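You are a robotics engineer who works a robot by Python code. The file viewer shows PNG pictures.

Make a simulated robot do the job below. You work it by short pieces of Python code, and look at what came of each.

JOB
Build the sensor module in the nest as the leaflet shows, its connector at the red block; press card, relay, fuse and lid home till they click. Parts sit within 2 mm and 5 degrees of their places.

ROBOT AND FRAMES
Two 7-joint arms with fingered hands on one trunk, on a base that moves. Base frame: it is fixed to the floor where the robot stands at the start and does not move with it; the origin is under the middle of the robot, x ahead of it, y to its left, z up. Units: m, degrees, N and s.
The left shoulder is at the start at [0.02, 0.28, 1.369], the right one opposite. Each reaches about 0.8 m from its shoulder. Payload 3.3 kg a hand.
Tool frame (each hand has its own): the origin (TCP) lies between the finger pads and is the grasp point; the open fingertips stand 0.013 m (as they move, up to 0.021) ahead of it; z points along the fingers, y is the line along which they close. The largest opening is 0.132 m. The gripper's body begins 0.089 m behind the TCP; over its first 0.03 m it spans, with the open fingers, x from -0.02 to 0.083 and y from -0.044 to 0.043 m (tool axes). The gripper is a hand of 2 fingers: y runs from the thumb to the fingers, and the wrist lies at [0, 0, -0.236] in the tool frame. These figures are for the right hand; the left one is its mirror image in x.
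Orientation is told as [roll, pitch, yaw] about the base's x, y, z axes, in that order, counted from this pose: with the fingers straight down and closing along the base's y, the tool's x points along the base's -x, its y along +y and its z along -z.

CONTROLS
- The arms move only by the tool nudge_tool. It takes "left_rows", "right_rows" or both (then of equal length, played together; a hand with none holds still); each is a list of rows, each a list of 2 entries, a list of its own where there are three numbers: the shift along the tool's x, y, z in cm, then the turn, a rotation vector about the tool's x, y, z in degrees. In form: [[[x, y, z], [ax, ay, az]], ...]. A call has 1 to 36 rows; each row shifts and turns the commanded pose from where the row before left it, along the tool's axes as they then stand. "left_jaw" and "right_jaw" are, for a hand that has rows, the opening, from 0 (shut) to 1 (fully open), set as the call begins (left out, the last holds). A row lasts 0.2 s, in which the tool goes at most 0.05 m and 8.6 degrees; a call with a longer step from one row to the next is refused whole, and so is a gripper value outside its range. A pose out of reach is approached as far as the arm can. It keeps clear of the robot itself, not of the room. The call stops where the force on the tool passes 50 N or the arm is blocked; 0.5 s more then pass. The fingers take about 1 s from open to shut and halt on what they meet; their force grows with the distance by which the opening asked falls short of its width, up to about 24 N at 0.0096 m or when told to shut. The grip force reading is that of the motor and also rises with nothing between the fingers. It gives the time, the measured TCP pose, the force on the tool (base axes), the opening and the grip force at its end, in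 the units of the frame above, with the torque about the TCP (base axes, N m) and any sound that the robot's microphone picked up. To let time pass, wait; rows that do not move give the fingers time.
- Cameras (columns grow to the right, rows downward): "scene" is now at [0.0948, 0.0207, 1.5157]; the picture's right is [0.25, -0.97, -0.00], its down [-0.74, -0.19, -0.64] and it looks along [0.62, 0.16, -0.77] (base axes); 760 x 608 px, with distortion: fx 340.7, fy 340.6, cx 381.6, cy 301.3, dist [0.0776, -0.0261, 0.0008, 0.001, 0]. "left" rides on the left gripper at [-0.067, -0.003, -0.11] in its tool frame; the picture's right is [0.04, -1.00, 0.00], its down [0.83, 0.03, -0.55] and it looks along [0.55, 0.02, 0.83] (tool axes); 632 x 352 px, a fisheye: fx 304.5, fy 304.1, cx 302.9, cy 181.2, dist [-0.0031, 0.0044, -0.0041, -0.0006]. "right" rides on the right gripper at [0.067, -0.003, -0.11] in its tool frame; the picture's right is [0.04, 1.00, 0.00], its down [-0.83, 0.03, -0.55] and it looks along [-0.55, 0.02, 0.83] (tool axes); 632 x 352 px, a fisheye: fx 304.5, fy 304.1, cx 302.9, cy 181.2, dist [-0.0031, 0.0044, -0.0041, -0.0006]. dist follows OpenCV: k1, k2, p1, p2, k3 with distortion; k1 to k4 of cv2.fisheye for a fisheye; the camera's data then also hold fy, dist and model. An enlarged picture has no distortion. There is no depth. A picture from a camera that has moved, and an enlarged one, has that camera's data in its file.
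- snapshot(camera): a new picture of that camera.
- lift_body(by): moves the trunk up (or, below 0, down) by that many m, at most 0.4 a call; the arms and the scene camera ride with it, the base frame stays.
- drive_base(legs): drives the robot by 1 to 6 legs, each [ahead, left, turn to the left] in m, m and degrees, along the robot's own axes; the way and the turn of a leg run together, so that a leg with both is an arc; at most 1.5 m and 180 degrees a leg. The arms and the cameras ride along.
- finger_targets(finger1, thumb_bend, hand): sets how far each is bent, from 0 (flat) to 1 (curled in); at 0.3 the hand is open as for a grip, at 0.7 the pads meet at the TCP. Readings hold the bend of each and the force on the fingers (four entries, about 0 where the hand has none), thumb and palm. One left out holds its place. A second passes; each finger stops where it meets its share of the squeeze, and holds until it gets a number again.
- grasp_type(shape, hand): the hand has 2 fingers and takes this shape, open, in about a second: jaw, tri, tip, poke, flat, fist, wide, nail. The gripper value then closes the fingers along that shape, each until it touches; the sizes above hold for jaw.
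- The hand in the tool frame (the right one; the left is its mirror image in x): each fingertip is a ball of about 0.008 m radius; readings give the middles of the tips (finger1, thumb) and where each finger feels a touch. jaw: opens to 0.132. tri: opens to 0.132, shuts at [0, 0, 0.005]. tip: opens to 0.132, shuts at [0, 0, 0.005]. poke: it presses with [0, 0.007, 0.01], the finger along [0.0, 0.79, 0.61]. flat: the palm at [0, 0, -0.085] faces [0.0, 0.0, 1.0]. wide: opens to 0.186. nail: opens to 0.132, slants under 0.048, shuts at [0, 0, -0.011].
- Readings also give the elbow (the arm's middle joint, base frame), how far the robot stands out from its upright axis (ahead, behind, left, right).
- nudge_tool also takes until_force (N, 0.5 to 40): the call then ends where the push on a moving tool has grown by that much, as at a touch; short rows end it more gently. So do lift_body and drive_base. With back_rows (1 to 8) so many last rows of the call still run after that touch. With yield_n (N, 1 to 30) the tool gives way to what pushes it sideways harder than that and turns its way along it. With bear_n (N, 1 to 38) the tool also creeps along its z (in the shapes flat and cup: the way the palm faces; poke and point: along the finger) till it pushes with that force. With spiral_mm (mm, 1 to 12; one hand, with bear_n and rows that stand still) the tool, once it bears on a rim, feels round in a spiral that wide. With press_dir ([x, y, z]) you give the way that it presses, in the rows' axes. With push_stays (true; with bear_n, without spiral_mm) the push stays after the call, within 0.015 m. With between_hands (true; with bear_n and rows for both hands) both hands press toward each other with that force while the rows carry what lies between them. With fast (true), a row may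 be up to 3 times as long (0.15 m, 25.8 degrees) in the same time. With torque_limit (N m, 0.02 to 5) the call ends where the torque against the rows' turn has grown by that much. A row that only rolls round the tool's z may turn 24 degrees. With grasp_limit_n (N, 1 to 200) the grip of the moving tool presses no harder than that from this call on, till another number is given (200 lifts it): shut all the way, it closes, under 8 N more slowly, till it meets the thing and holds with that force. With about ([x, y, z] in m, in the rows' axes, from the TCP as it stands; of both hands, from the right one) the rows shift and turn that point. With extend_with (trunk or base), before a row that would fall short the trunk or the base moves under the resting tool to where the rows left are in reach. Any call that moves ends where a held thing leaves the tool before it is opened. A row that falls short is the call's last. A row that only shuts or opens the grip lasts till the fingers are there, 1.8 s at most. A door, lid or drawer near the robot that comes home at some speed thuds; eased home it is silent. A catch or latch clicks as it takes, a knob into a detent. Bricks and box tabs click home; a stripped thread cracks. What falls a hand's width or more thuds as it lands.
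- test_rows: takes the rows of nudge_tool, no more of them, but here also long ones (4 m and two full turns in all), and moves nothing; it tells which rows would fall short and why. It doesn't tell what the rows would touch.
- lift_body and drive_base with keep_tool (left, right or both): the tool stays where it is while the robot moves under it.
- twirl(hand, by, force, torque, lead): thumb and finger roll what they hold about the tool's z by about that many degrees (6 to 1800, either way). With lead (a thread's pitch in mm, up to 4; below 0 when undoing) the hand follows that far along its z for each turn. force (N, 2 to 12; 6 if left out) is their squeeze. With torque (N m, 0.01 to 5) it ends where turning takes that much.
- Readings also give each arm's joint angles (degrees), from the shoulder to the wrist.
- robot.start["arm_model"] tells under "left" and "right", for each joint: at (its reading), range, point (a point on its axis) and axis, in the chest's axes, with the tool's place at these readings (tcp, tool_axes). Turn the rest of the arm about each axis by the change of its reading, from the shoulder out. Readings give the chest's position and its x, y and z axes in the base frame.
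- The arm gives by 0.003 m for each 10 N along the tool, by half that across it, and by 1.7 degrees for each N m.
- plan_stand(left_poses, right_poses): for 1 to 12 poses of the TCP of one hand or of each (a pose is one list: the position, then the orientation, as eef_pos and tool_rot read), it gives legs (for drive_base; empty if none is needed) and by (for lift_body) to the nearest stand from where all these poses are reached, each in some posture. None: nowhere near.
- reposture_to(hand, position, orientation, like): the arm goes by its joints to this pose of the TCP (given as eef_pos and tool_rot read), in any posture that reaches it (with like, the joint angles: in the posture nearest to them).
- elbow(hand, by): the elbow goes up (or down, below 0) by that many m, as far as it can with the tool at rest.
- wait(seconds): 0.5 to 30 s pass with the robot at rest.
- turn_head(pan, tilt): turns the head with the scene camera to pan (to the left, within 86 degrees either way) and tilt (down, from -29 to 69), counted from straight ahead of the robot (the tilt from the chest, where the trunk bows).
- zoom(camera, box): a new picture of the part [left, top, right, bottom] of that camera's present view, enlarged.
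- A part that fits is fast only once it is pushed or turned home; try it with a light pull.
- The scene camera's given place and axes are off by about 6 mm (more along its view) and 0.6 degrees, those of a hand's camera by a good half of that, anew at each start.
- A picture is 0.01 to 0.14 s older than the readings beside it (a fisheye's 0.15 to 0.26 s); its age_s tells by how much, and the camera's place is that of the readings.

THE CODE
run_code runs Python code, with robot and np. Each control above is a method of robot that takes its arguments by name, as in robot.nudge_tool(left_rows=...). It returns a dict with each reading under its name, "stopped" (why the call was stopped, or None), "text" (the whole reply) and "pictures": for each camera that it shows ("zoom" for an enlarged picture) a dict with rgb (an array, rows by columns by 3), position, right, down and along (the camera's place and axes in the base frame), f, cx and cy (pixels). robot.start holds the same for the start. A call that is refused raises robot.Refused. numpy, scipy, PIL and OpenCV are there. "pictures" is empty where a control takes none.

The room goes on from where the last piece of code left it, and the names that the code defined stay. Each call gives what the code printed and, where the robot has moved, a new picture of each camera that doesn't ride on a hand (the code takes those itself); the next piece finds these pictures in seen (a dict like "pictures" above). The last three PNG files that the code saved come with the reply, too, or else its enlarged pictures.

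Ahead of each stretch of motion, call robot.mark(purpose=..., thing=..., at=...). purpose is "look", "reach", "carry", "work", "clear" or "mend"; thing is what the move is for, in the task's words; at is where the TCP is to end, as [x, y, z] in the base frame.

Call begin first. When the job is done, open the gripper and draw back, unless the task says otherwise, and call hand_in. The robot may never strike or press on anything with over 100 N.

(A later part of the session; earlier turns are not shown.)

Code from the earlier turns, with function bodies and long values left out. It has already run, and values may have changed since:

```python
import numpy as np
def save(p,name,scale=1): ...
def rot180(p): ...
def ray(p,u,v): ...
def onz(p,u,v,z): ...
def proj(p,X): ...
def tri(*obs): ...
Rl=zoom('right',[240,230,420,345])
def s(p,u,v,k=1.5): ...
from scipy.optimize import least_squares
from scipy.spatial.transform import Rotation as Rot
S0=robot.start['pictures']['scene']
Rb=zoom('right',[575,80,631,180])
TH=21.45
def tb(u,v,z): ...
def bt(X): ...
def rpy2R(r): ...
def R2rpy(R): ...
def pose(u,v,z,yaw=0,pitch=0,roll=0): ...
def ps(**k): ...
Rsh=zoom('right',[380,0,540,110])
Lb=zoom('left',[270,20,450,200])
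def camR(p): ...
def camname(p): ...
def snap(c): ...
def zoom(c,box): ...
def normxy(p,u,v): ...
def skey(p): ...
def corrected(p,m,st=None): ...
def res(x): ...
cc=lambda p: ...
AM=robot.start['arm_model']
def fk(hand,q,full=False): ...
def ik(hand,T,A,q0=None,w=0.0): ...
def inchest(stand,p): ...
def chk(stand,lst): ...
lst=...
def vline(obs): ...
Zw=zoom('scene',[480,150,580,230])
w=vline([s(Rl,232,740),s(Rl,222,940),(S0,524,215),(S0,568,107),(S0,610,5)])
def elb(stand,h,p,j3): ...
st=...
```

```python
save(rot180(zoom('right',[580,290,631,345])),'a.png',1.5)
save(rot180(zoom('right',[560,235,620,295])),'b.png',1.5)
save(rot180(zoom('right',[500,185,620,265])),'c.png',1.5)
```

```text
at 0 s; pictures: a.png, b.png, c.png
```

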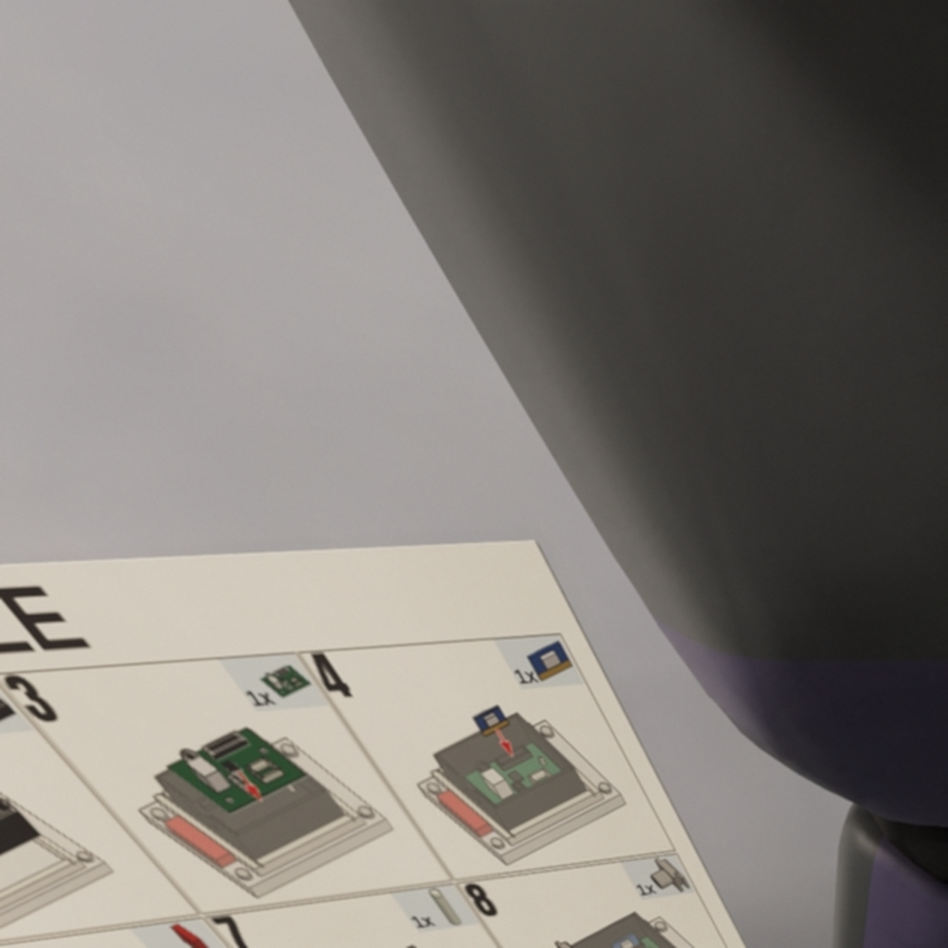

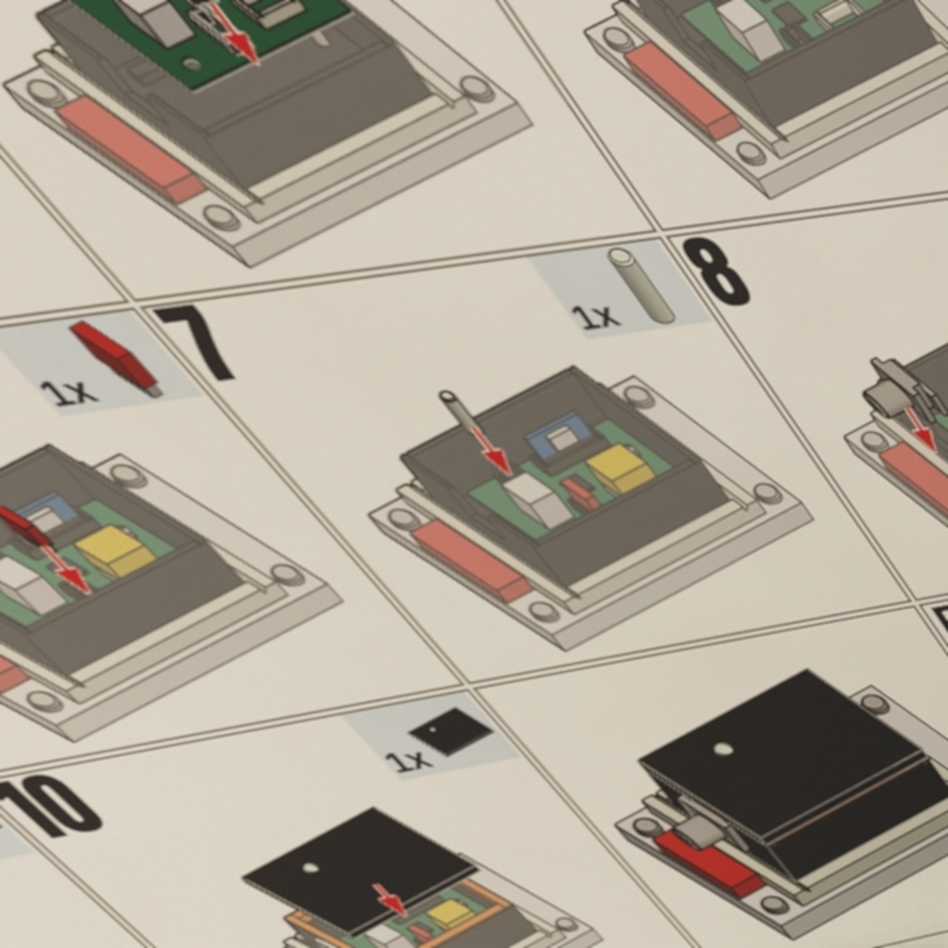

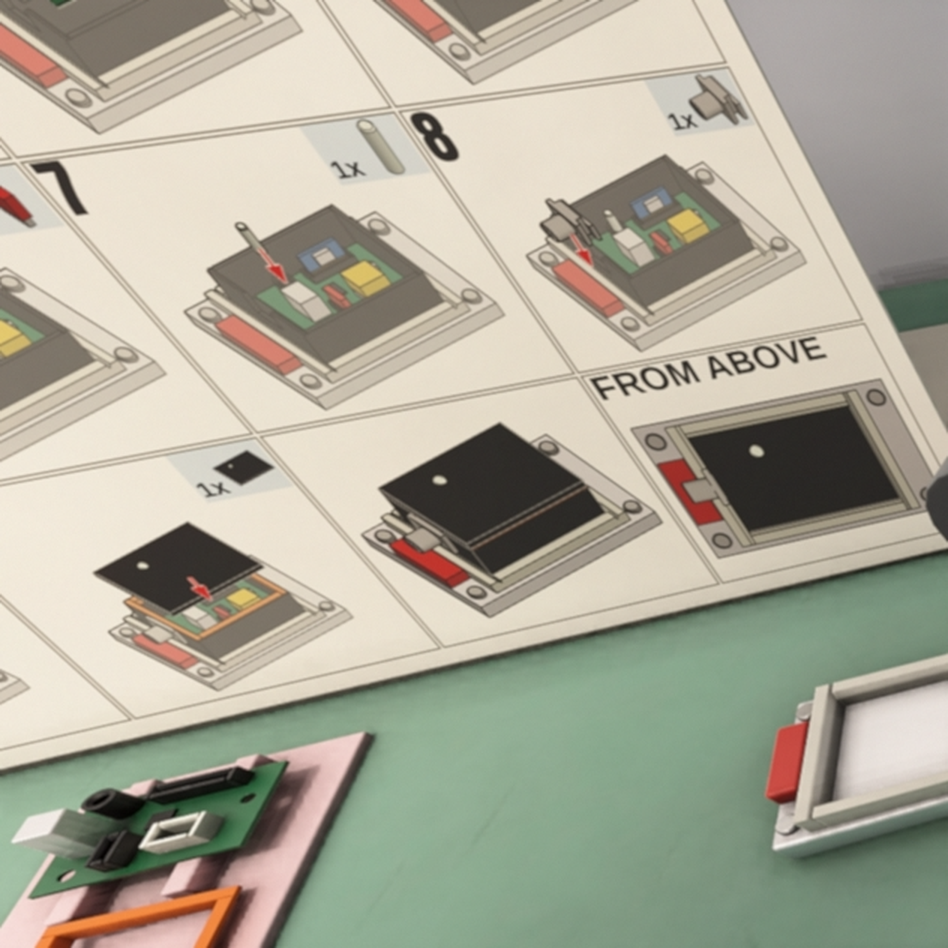

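```python
LOG=[]
def show(r,h=None):
    global LAST
    LAST=r; LOG.append(r if not r.get('pictures') else {k:v for k,v in r.items() if k!='pictures'})
    print('t',r['time_s'],'stopped:',r['stopped'])
    for hh in ([h] if h else ['left','right']):
        print(' ',hh,'tab',bt(r[hh+'_eef_pos']),'rot',np.array(r[hh+'_tool_rot'])-[0,0,TH],'F',r[hh+'_force'],'M',r[hh+'_moment'],'w',r[hh+'_width'],'gf',r[hh+'_finger_force'])
        print('    q',r[hh+'_joint angles'],'elbow',bt(r[hh+'_elbow']),'tips',r[hh+'_fingertips'])
    ex=[l for l in r['text'].split('\n') if not l.startswith(('left_','right_','time_s','trunk travel','robot x','stands out','chest ','head pan'))]
    if ex: print('  ',ex)
    print('   chest',bt(r['chest position']))
robot.mark(purpose='reach',thing='housing',at=[float(x) for x in tb(0.846,-0.284,0.885)])
r=robot.drive_base(legs=[[0.182,0.033,19.0]]); show(r); print(r['robot x, y, heading'],bt(r['robot x, y, heading']))
```

```text
t 6.0 stopped: stopped in leg 1: the robot was blocked (the scanner: something stands in the base's way); the commanded pose is now the measured one
  left tab [0.5446 0.1747 1.1546] rot [ 0.    0.1  -3.15] F [0.3, 0.0, -0.7] M [0.02, 0.02, 0.0] w 0.1321 gf 0.0
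    q [124.0, 24.8, -115.3, 113.2, -68.7, 24.0, -93.9] elbow [0.4524 0.3613 1.5131] tips [[0.0002, 0.0738, 0.005], [-0.0004, -0.0748, 0.0042]]
  right tab [ 0.5372 -0.1988  1.0976] rot [ 0.1   0.1  -3.15] F [0.3, 0.3, -0.5] M [0.01, 0.0, -0.01] w 0.1316 gf 0.0
    q [115.3, 18.4, -118.3, 107.5, -64.1, 16.8, 87.0] elbow [ 0.439  -0.3703  1.4787] tips [[0.0003, 0.0731, 0.005], [-0.0002, -0.0734, 0.0043]]
   ['stops so far: 1', "stopped in leg 1: the robot was blocked (the scanner: something stands in the base's way); the commanded pose is now the measured one"]
   chest [ 0.1828 -0.0054  1.3689]
[0.1677, 0.0614, 18.3] [ 0.1785 -0.0042 18.3   ]
at 6 s; pictures: scene
```

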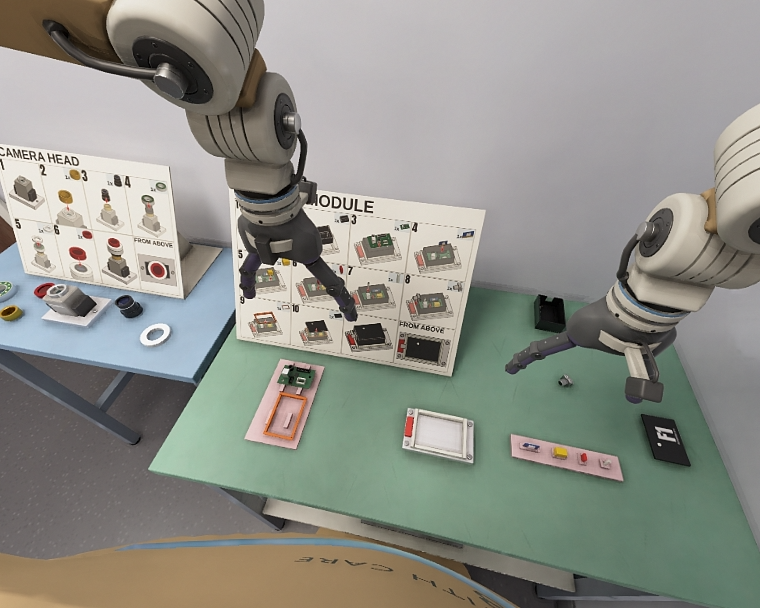

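```python
S1=seen['scene']; S1['cam']='scene'; print({k:v for k,v in S1.items() if k!='rgb'})
def zat(c,X,half,base=None,name=None,scale=None):
    p=base or snap(c); u,v=proj(cc(p),np.array(X))[0]; H,W=p['rgb'].shape[:2]
    hv=half*0.8 if c=='scene' else half
    q=zoom(c,[max(u-half,0),max(v-hv,0),min(u+half,W-1),min(v+hv,H-1)])
    if name: save(q,name,scale or (1 if c=='scene' else 1.5))
    return q
save(zoom('scene',[345,215,420,320]),'a.png',1.3)
save(zoom('scene',[290,305,400,360]),'b.png',1.3)
save(zoom('scene',[408,275,465,322]),'c.png',1.3)
```

```text
{'position': array([0.2501, 0.1088, 1.5157]), 'right': array([ 0.5427, -0.8399, -0.0008]), 'down': array([-0.644 , -0.4155, -0.6424]), 'along': array([ 0.5392,  0.3491, -0.7664]), 'f': 340.7, 'cx': 381.6, 'cy': 301.3, 'fy': 340.6, 'dist': array([ 0.0776, -0.0261,  0.0008,  0.001 ,  0.    ]), 'model': 'radial', 'age_s': 0.023, 'cam': 'scene'}
at 6 s; pictures: a.png, b.png, c.png
```

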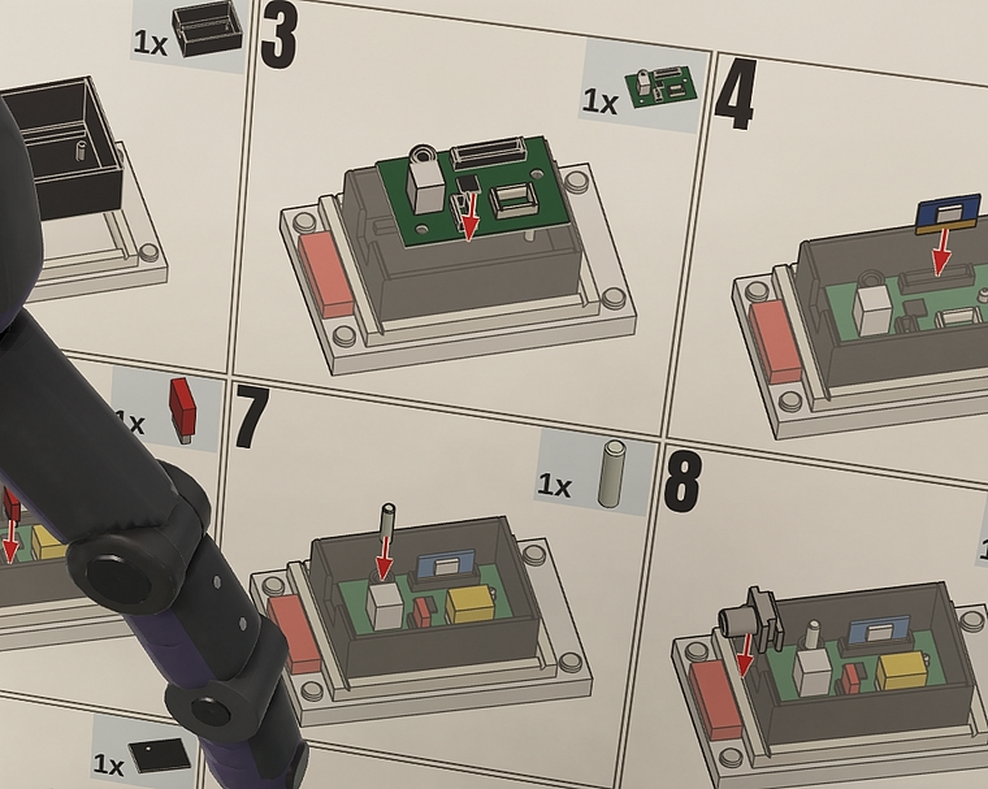

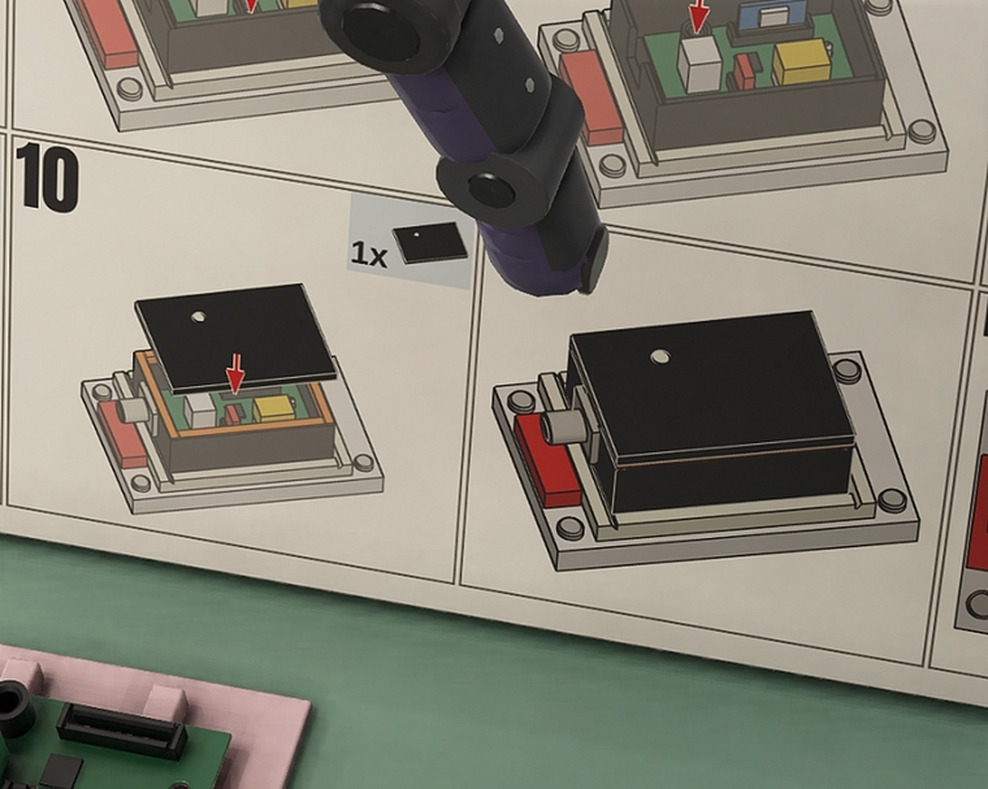

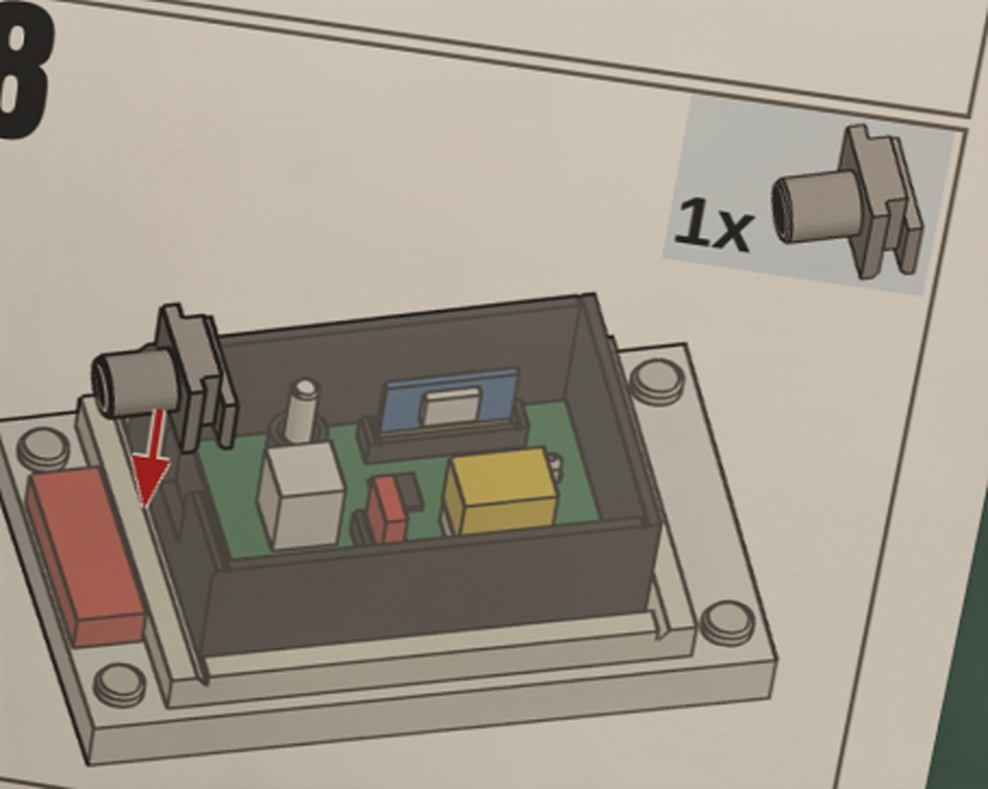

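```python
Zn1=zat('scene',tb(0.512,-0.057,0.87),45,S1,'a.png',1.5)
Zb1=zat('scene',tb(0.568,0.242,0.876),27,S1,'b.png',1.5)
Zh1=zat('scene',tb(0.846,-0.284,0.876),28,S1,'c.png',1.5)
```

```text
at 6 s; pictures: a.png, b.png, c.png
```

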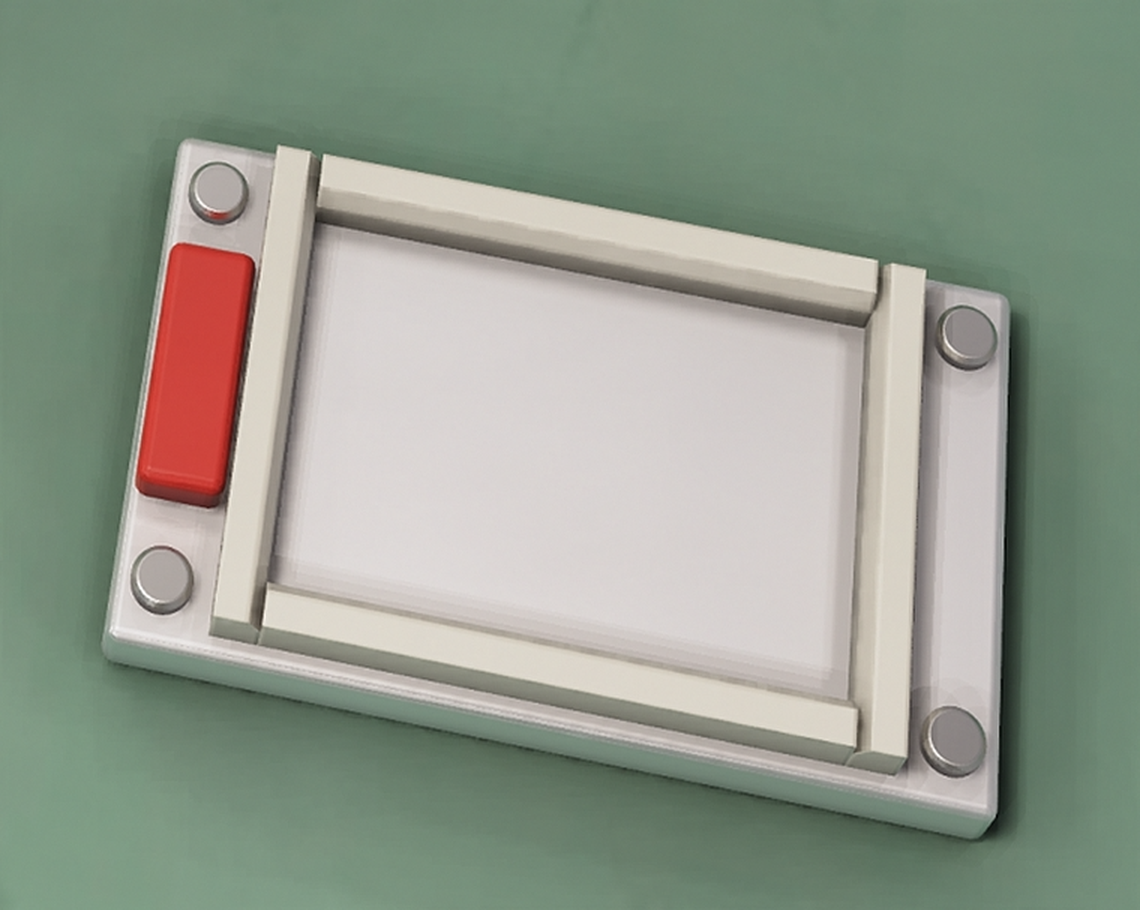

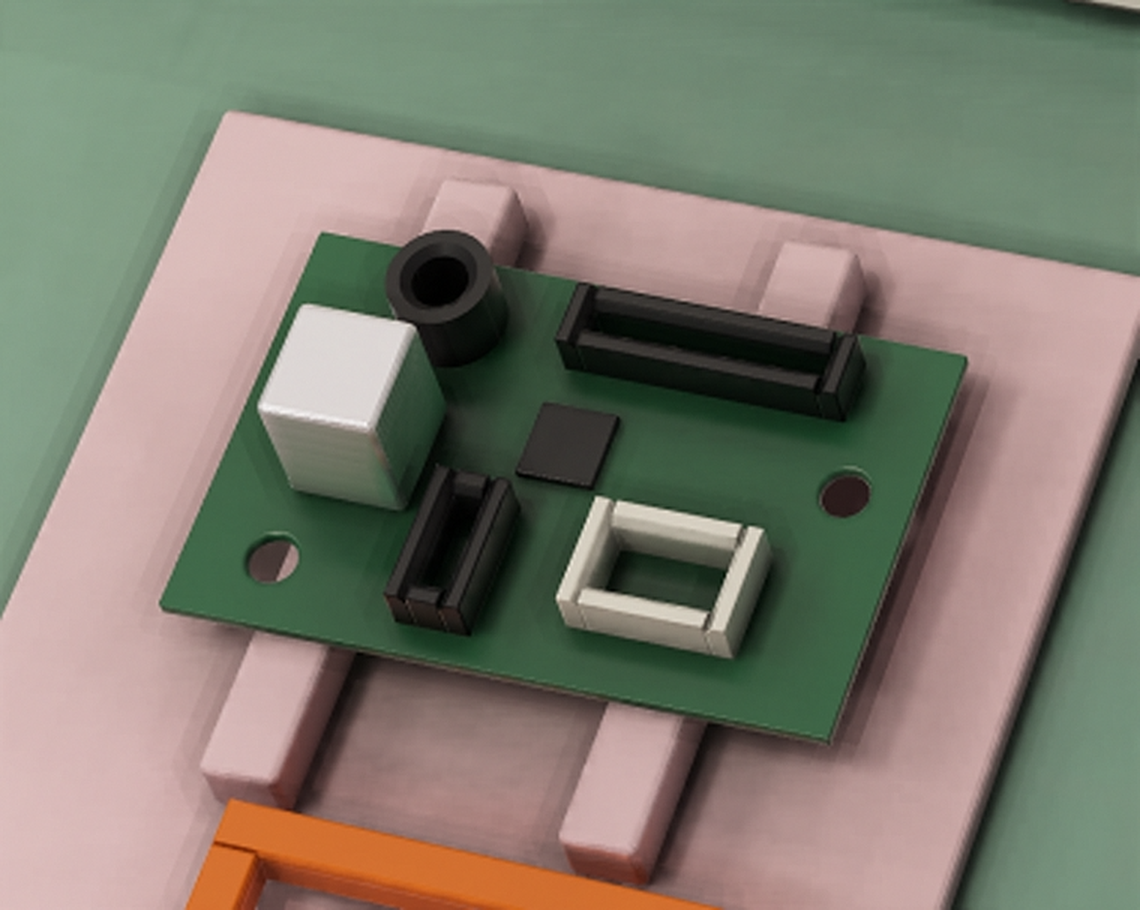

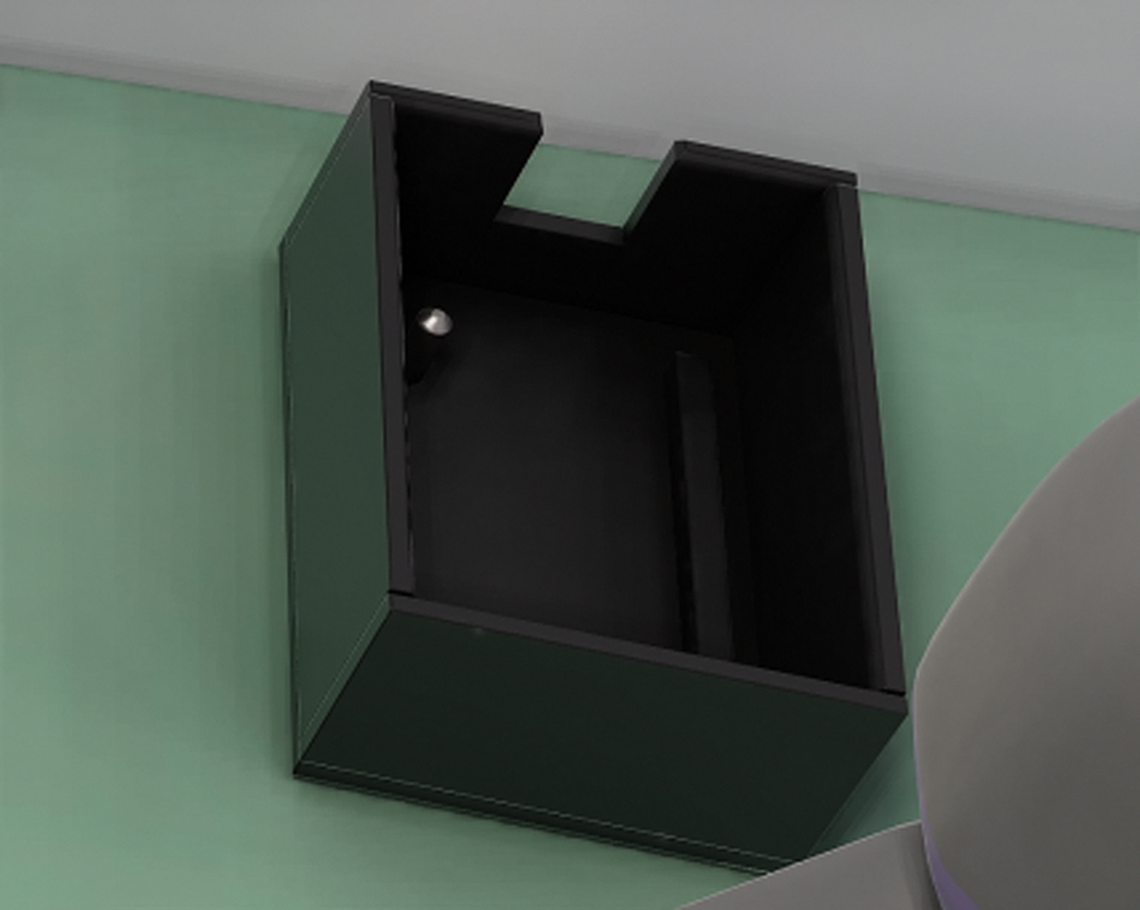

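```python
R1=snap('right'); L1=snap('left')
Rs1=zat('right',tb(0.525,-0.28,0.87),90,R1,'a.png',1.7)
Lb1=zat('left',tb(0.53,0.24,0.876),60,L1,'b.png',1.7)
Rn1=zat('right',tb(0.512,-0.057,0.87),55,R1,'c.png',1.7)
for q in (Rs1,Lb1,Rn1): print({k:v for k,v in q.items() if k!='rgb'})
```

```text
{'position': array([ 0.5103, -0.0125,  1.2076]), 'right': array([-0.3515,  0.9362, -0.0009]), 'down': array([0.7811, 0.2939, 0.5509]), 'along': array([ 0.516 ,  0.193 , -0.8346]), 'f': 834.6, 'cx': 584.5, 'cy': 686.7, 'age_s': 0.224, 'cam': 'right'}
{'position': array([0.5078, 0.3801, 1.265 ]), 'right': array([ 0.2739, -0.9617, -0.0001]), 'down': array([-0.801 , -0.2282,  0.5534]), 'along': array([-0.5322, -0.1515, -0.8329]), 'f': 1277.9, 'cx': 564.5, 'cy': 844.2, 'age_s': 0.199, 'cam': 'left'}
{'position': array([ 0.5103, -0.0125,  1.2076]), 'right': array([-0.3515,  0.9362, -0.0009]), 'down': array([0.7811, 0.2939, 0.5509]), 'along': array([ 0.516 ,  0.193 , -0.8346]), 'f': 1165.2, 'cx': -271.9, 'cy': 936.9, 'age_s': 0.224, 'cam': 'right'}
at 6 s; pictures: a.png, b.png, c.png
```

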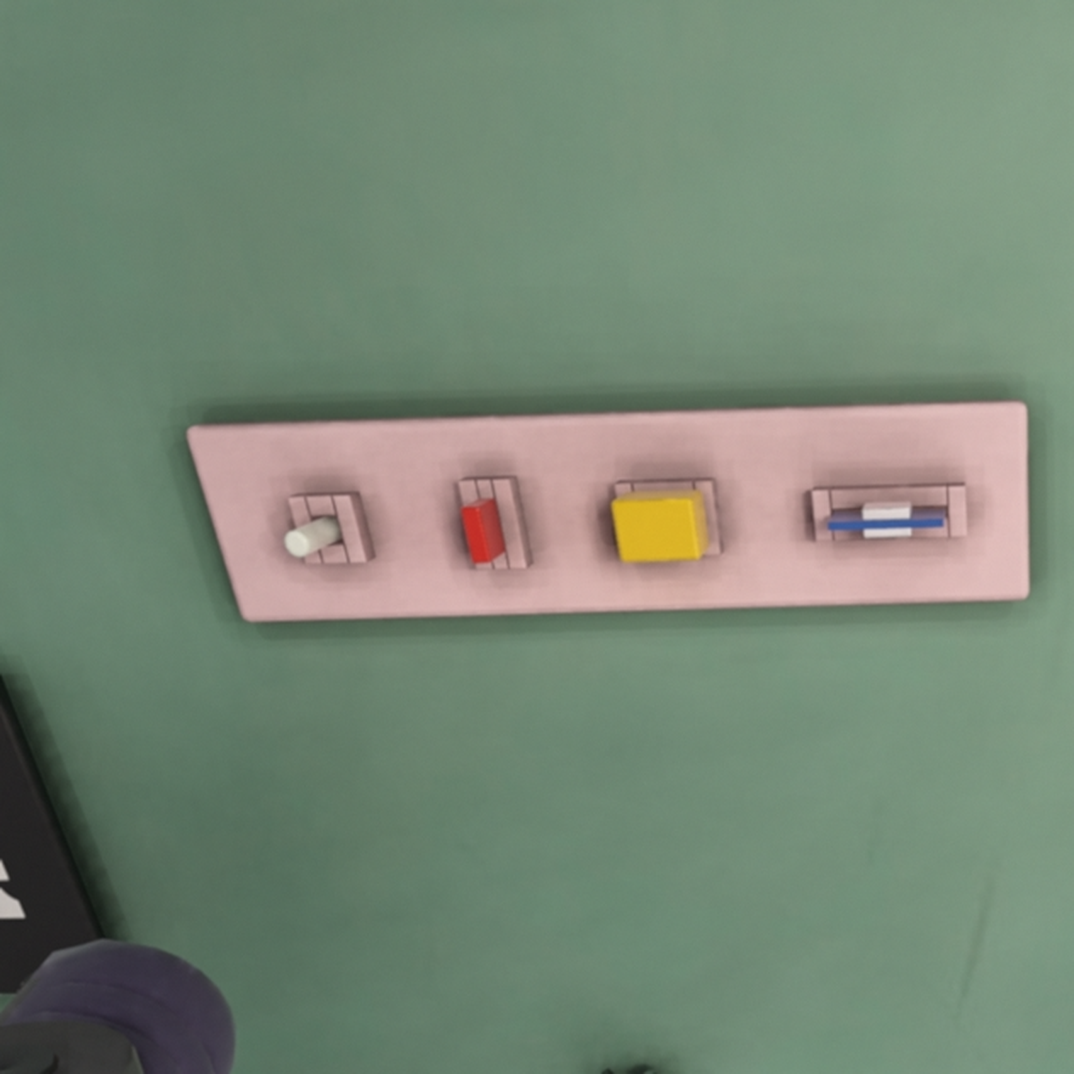

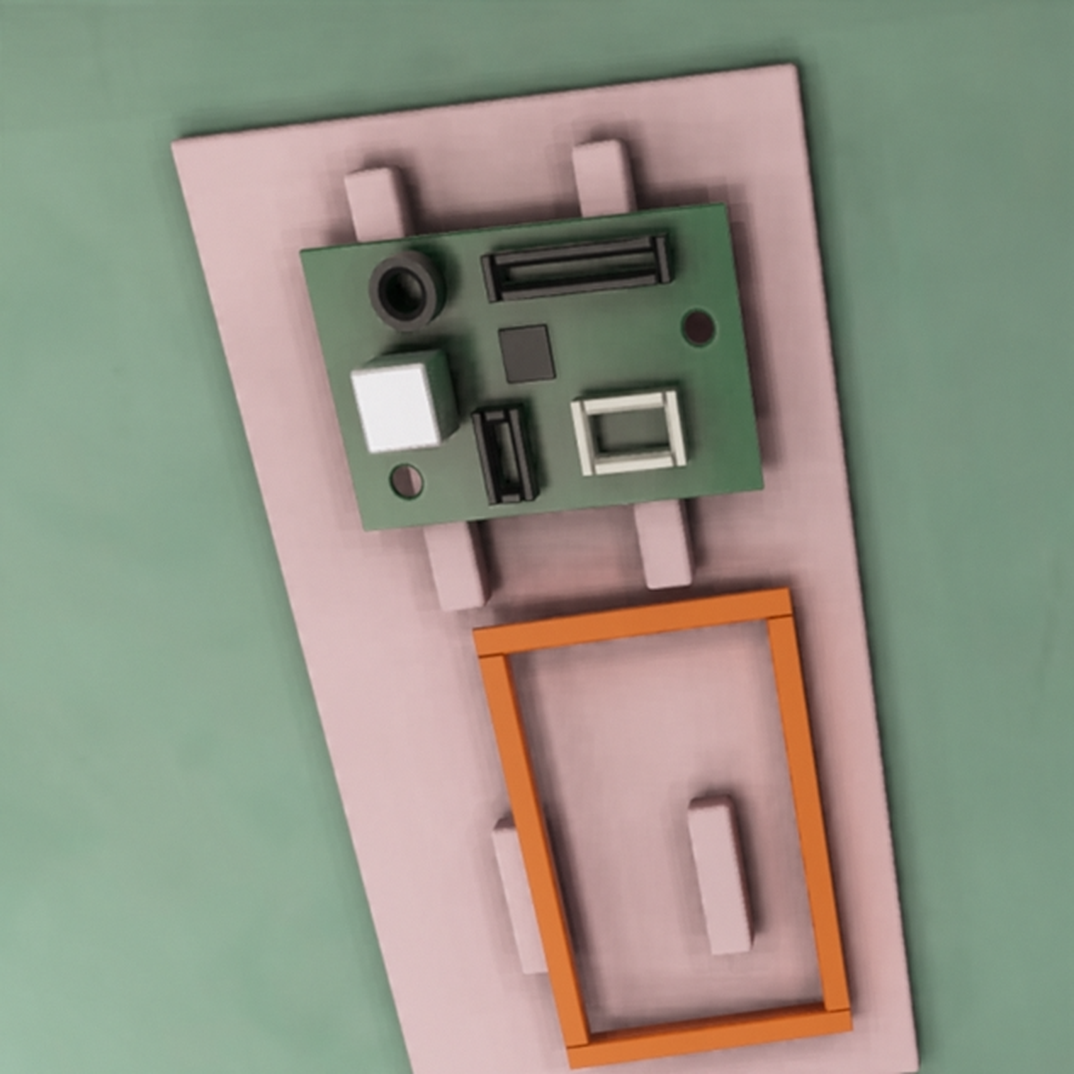

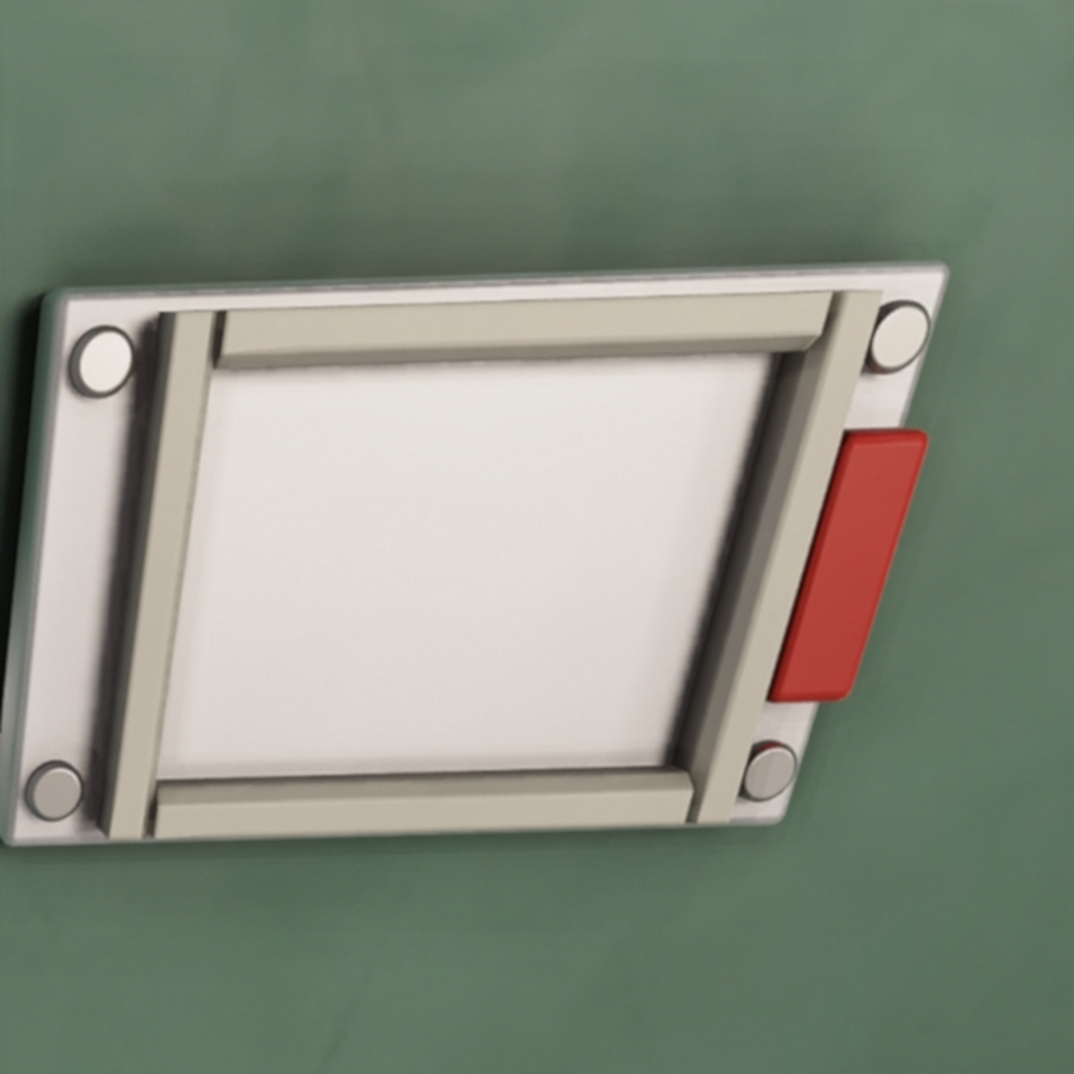

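```python
Zs1=zat('scene',tb(0.525,-0.278,0.87),62,S1,'a.png',1.5)
Rc1=zat('right',tb(0.68,-0.30,0.87),26,R1,'b.png',1.5)
Rh1=zat('right',tb(0.846,-0.284,0.876),30,R1,'c.png',1.5)
```

```text
at 6 s; pictures: a.png, b.png, c.png
```

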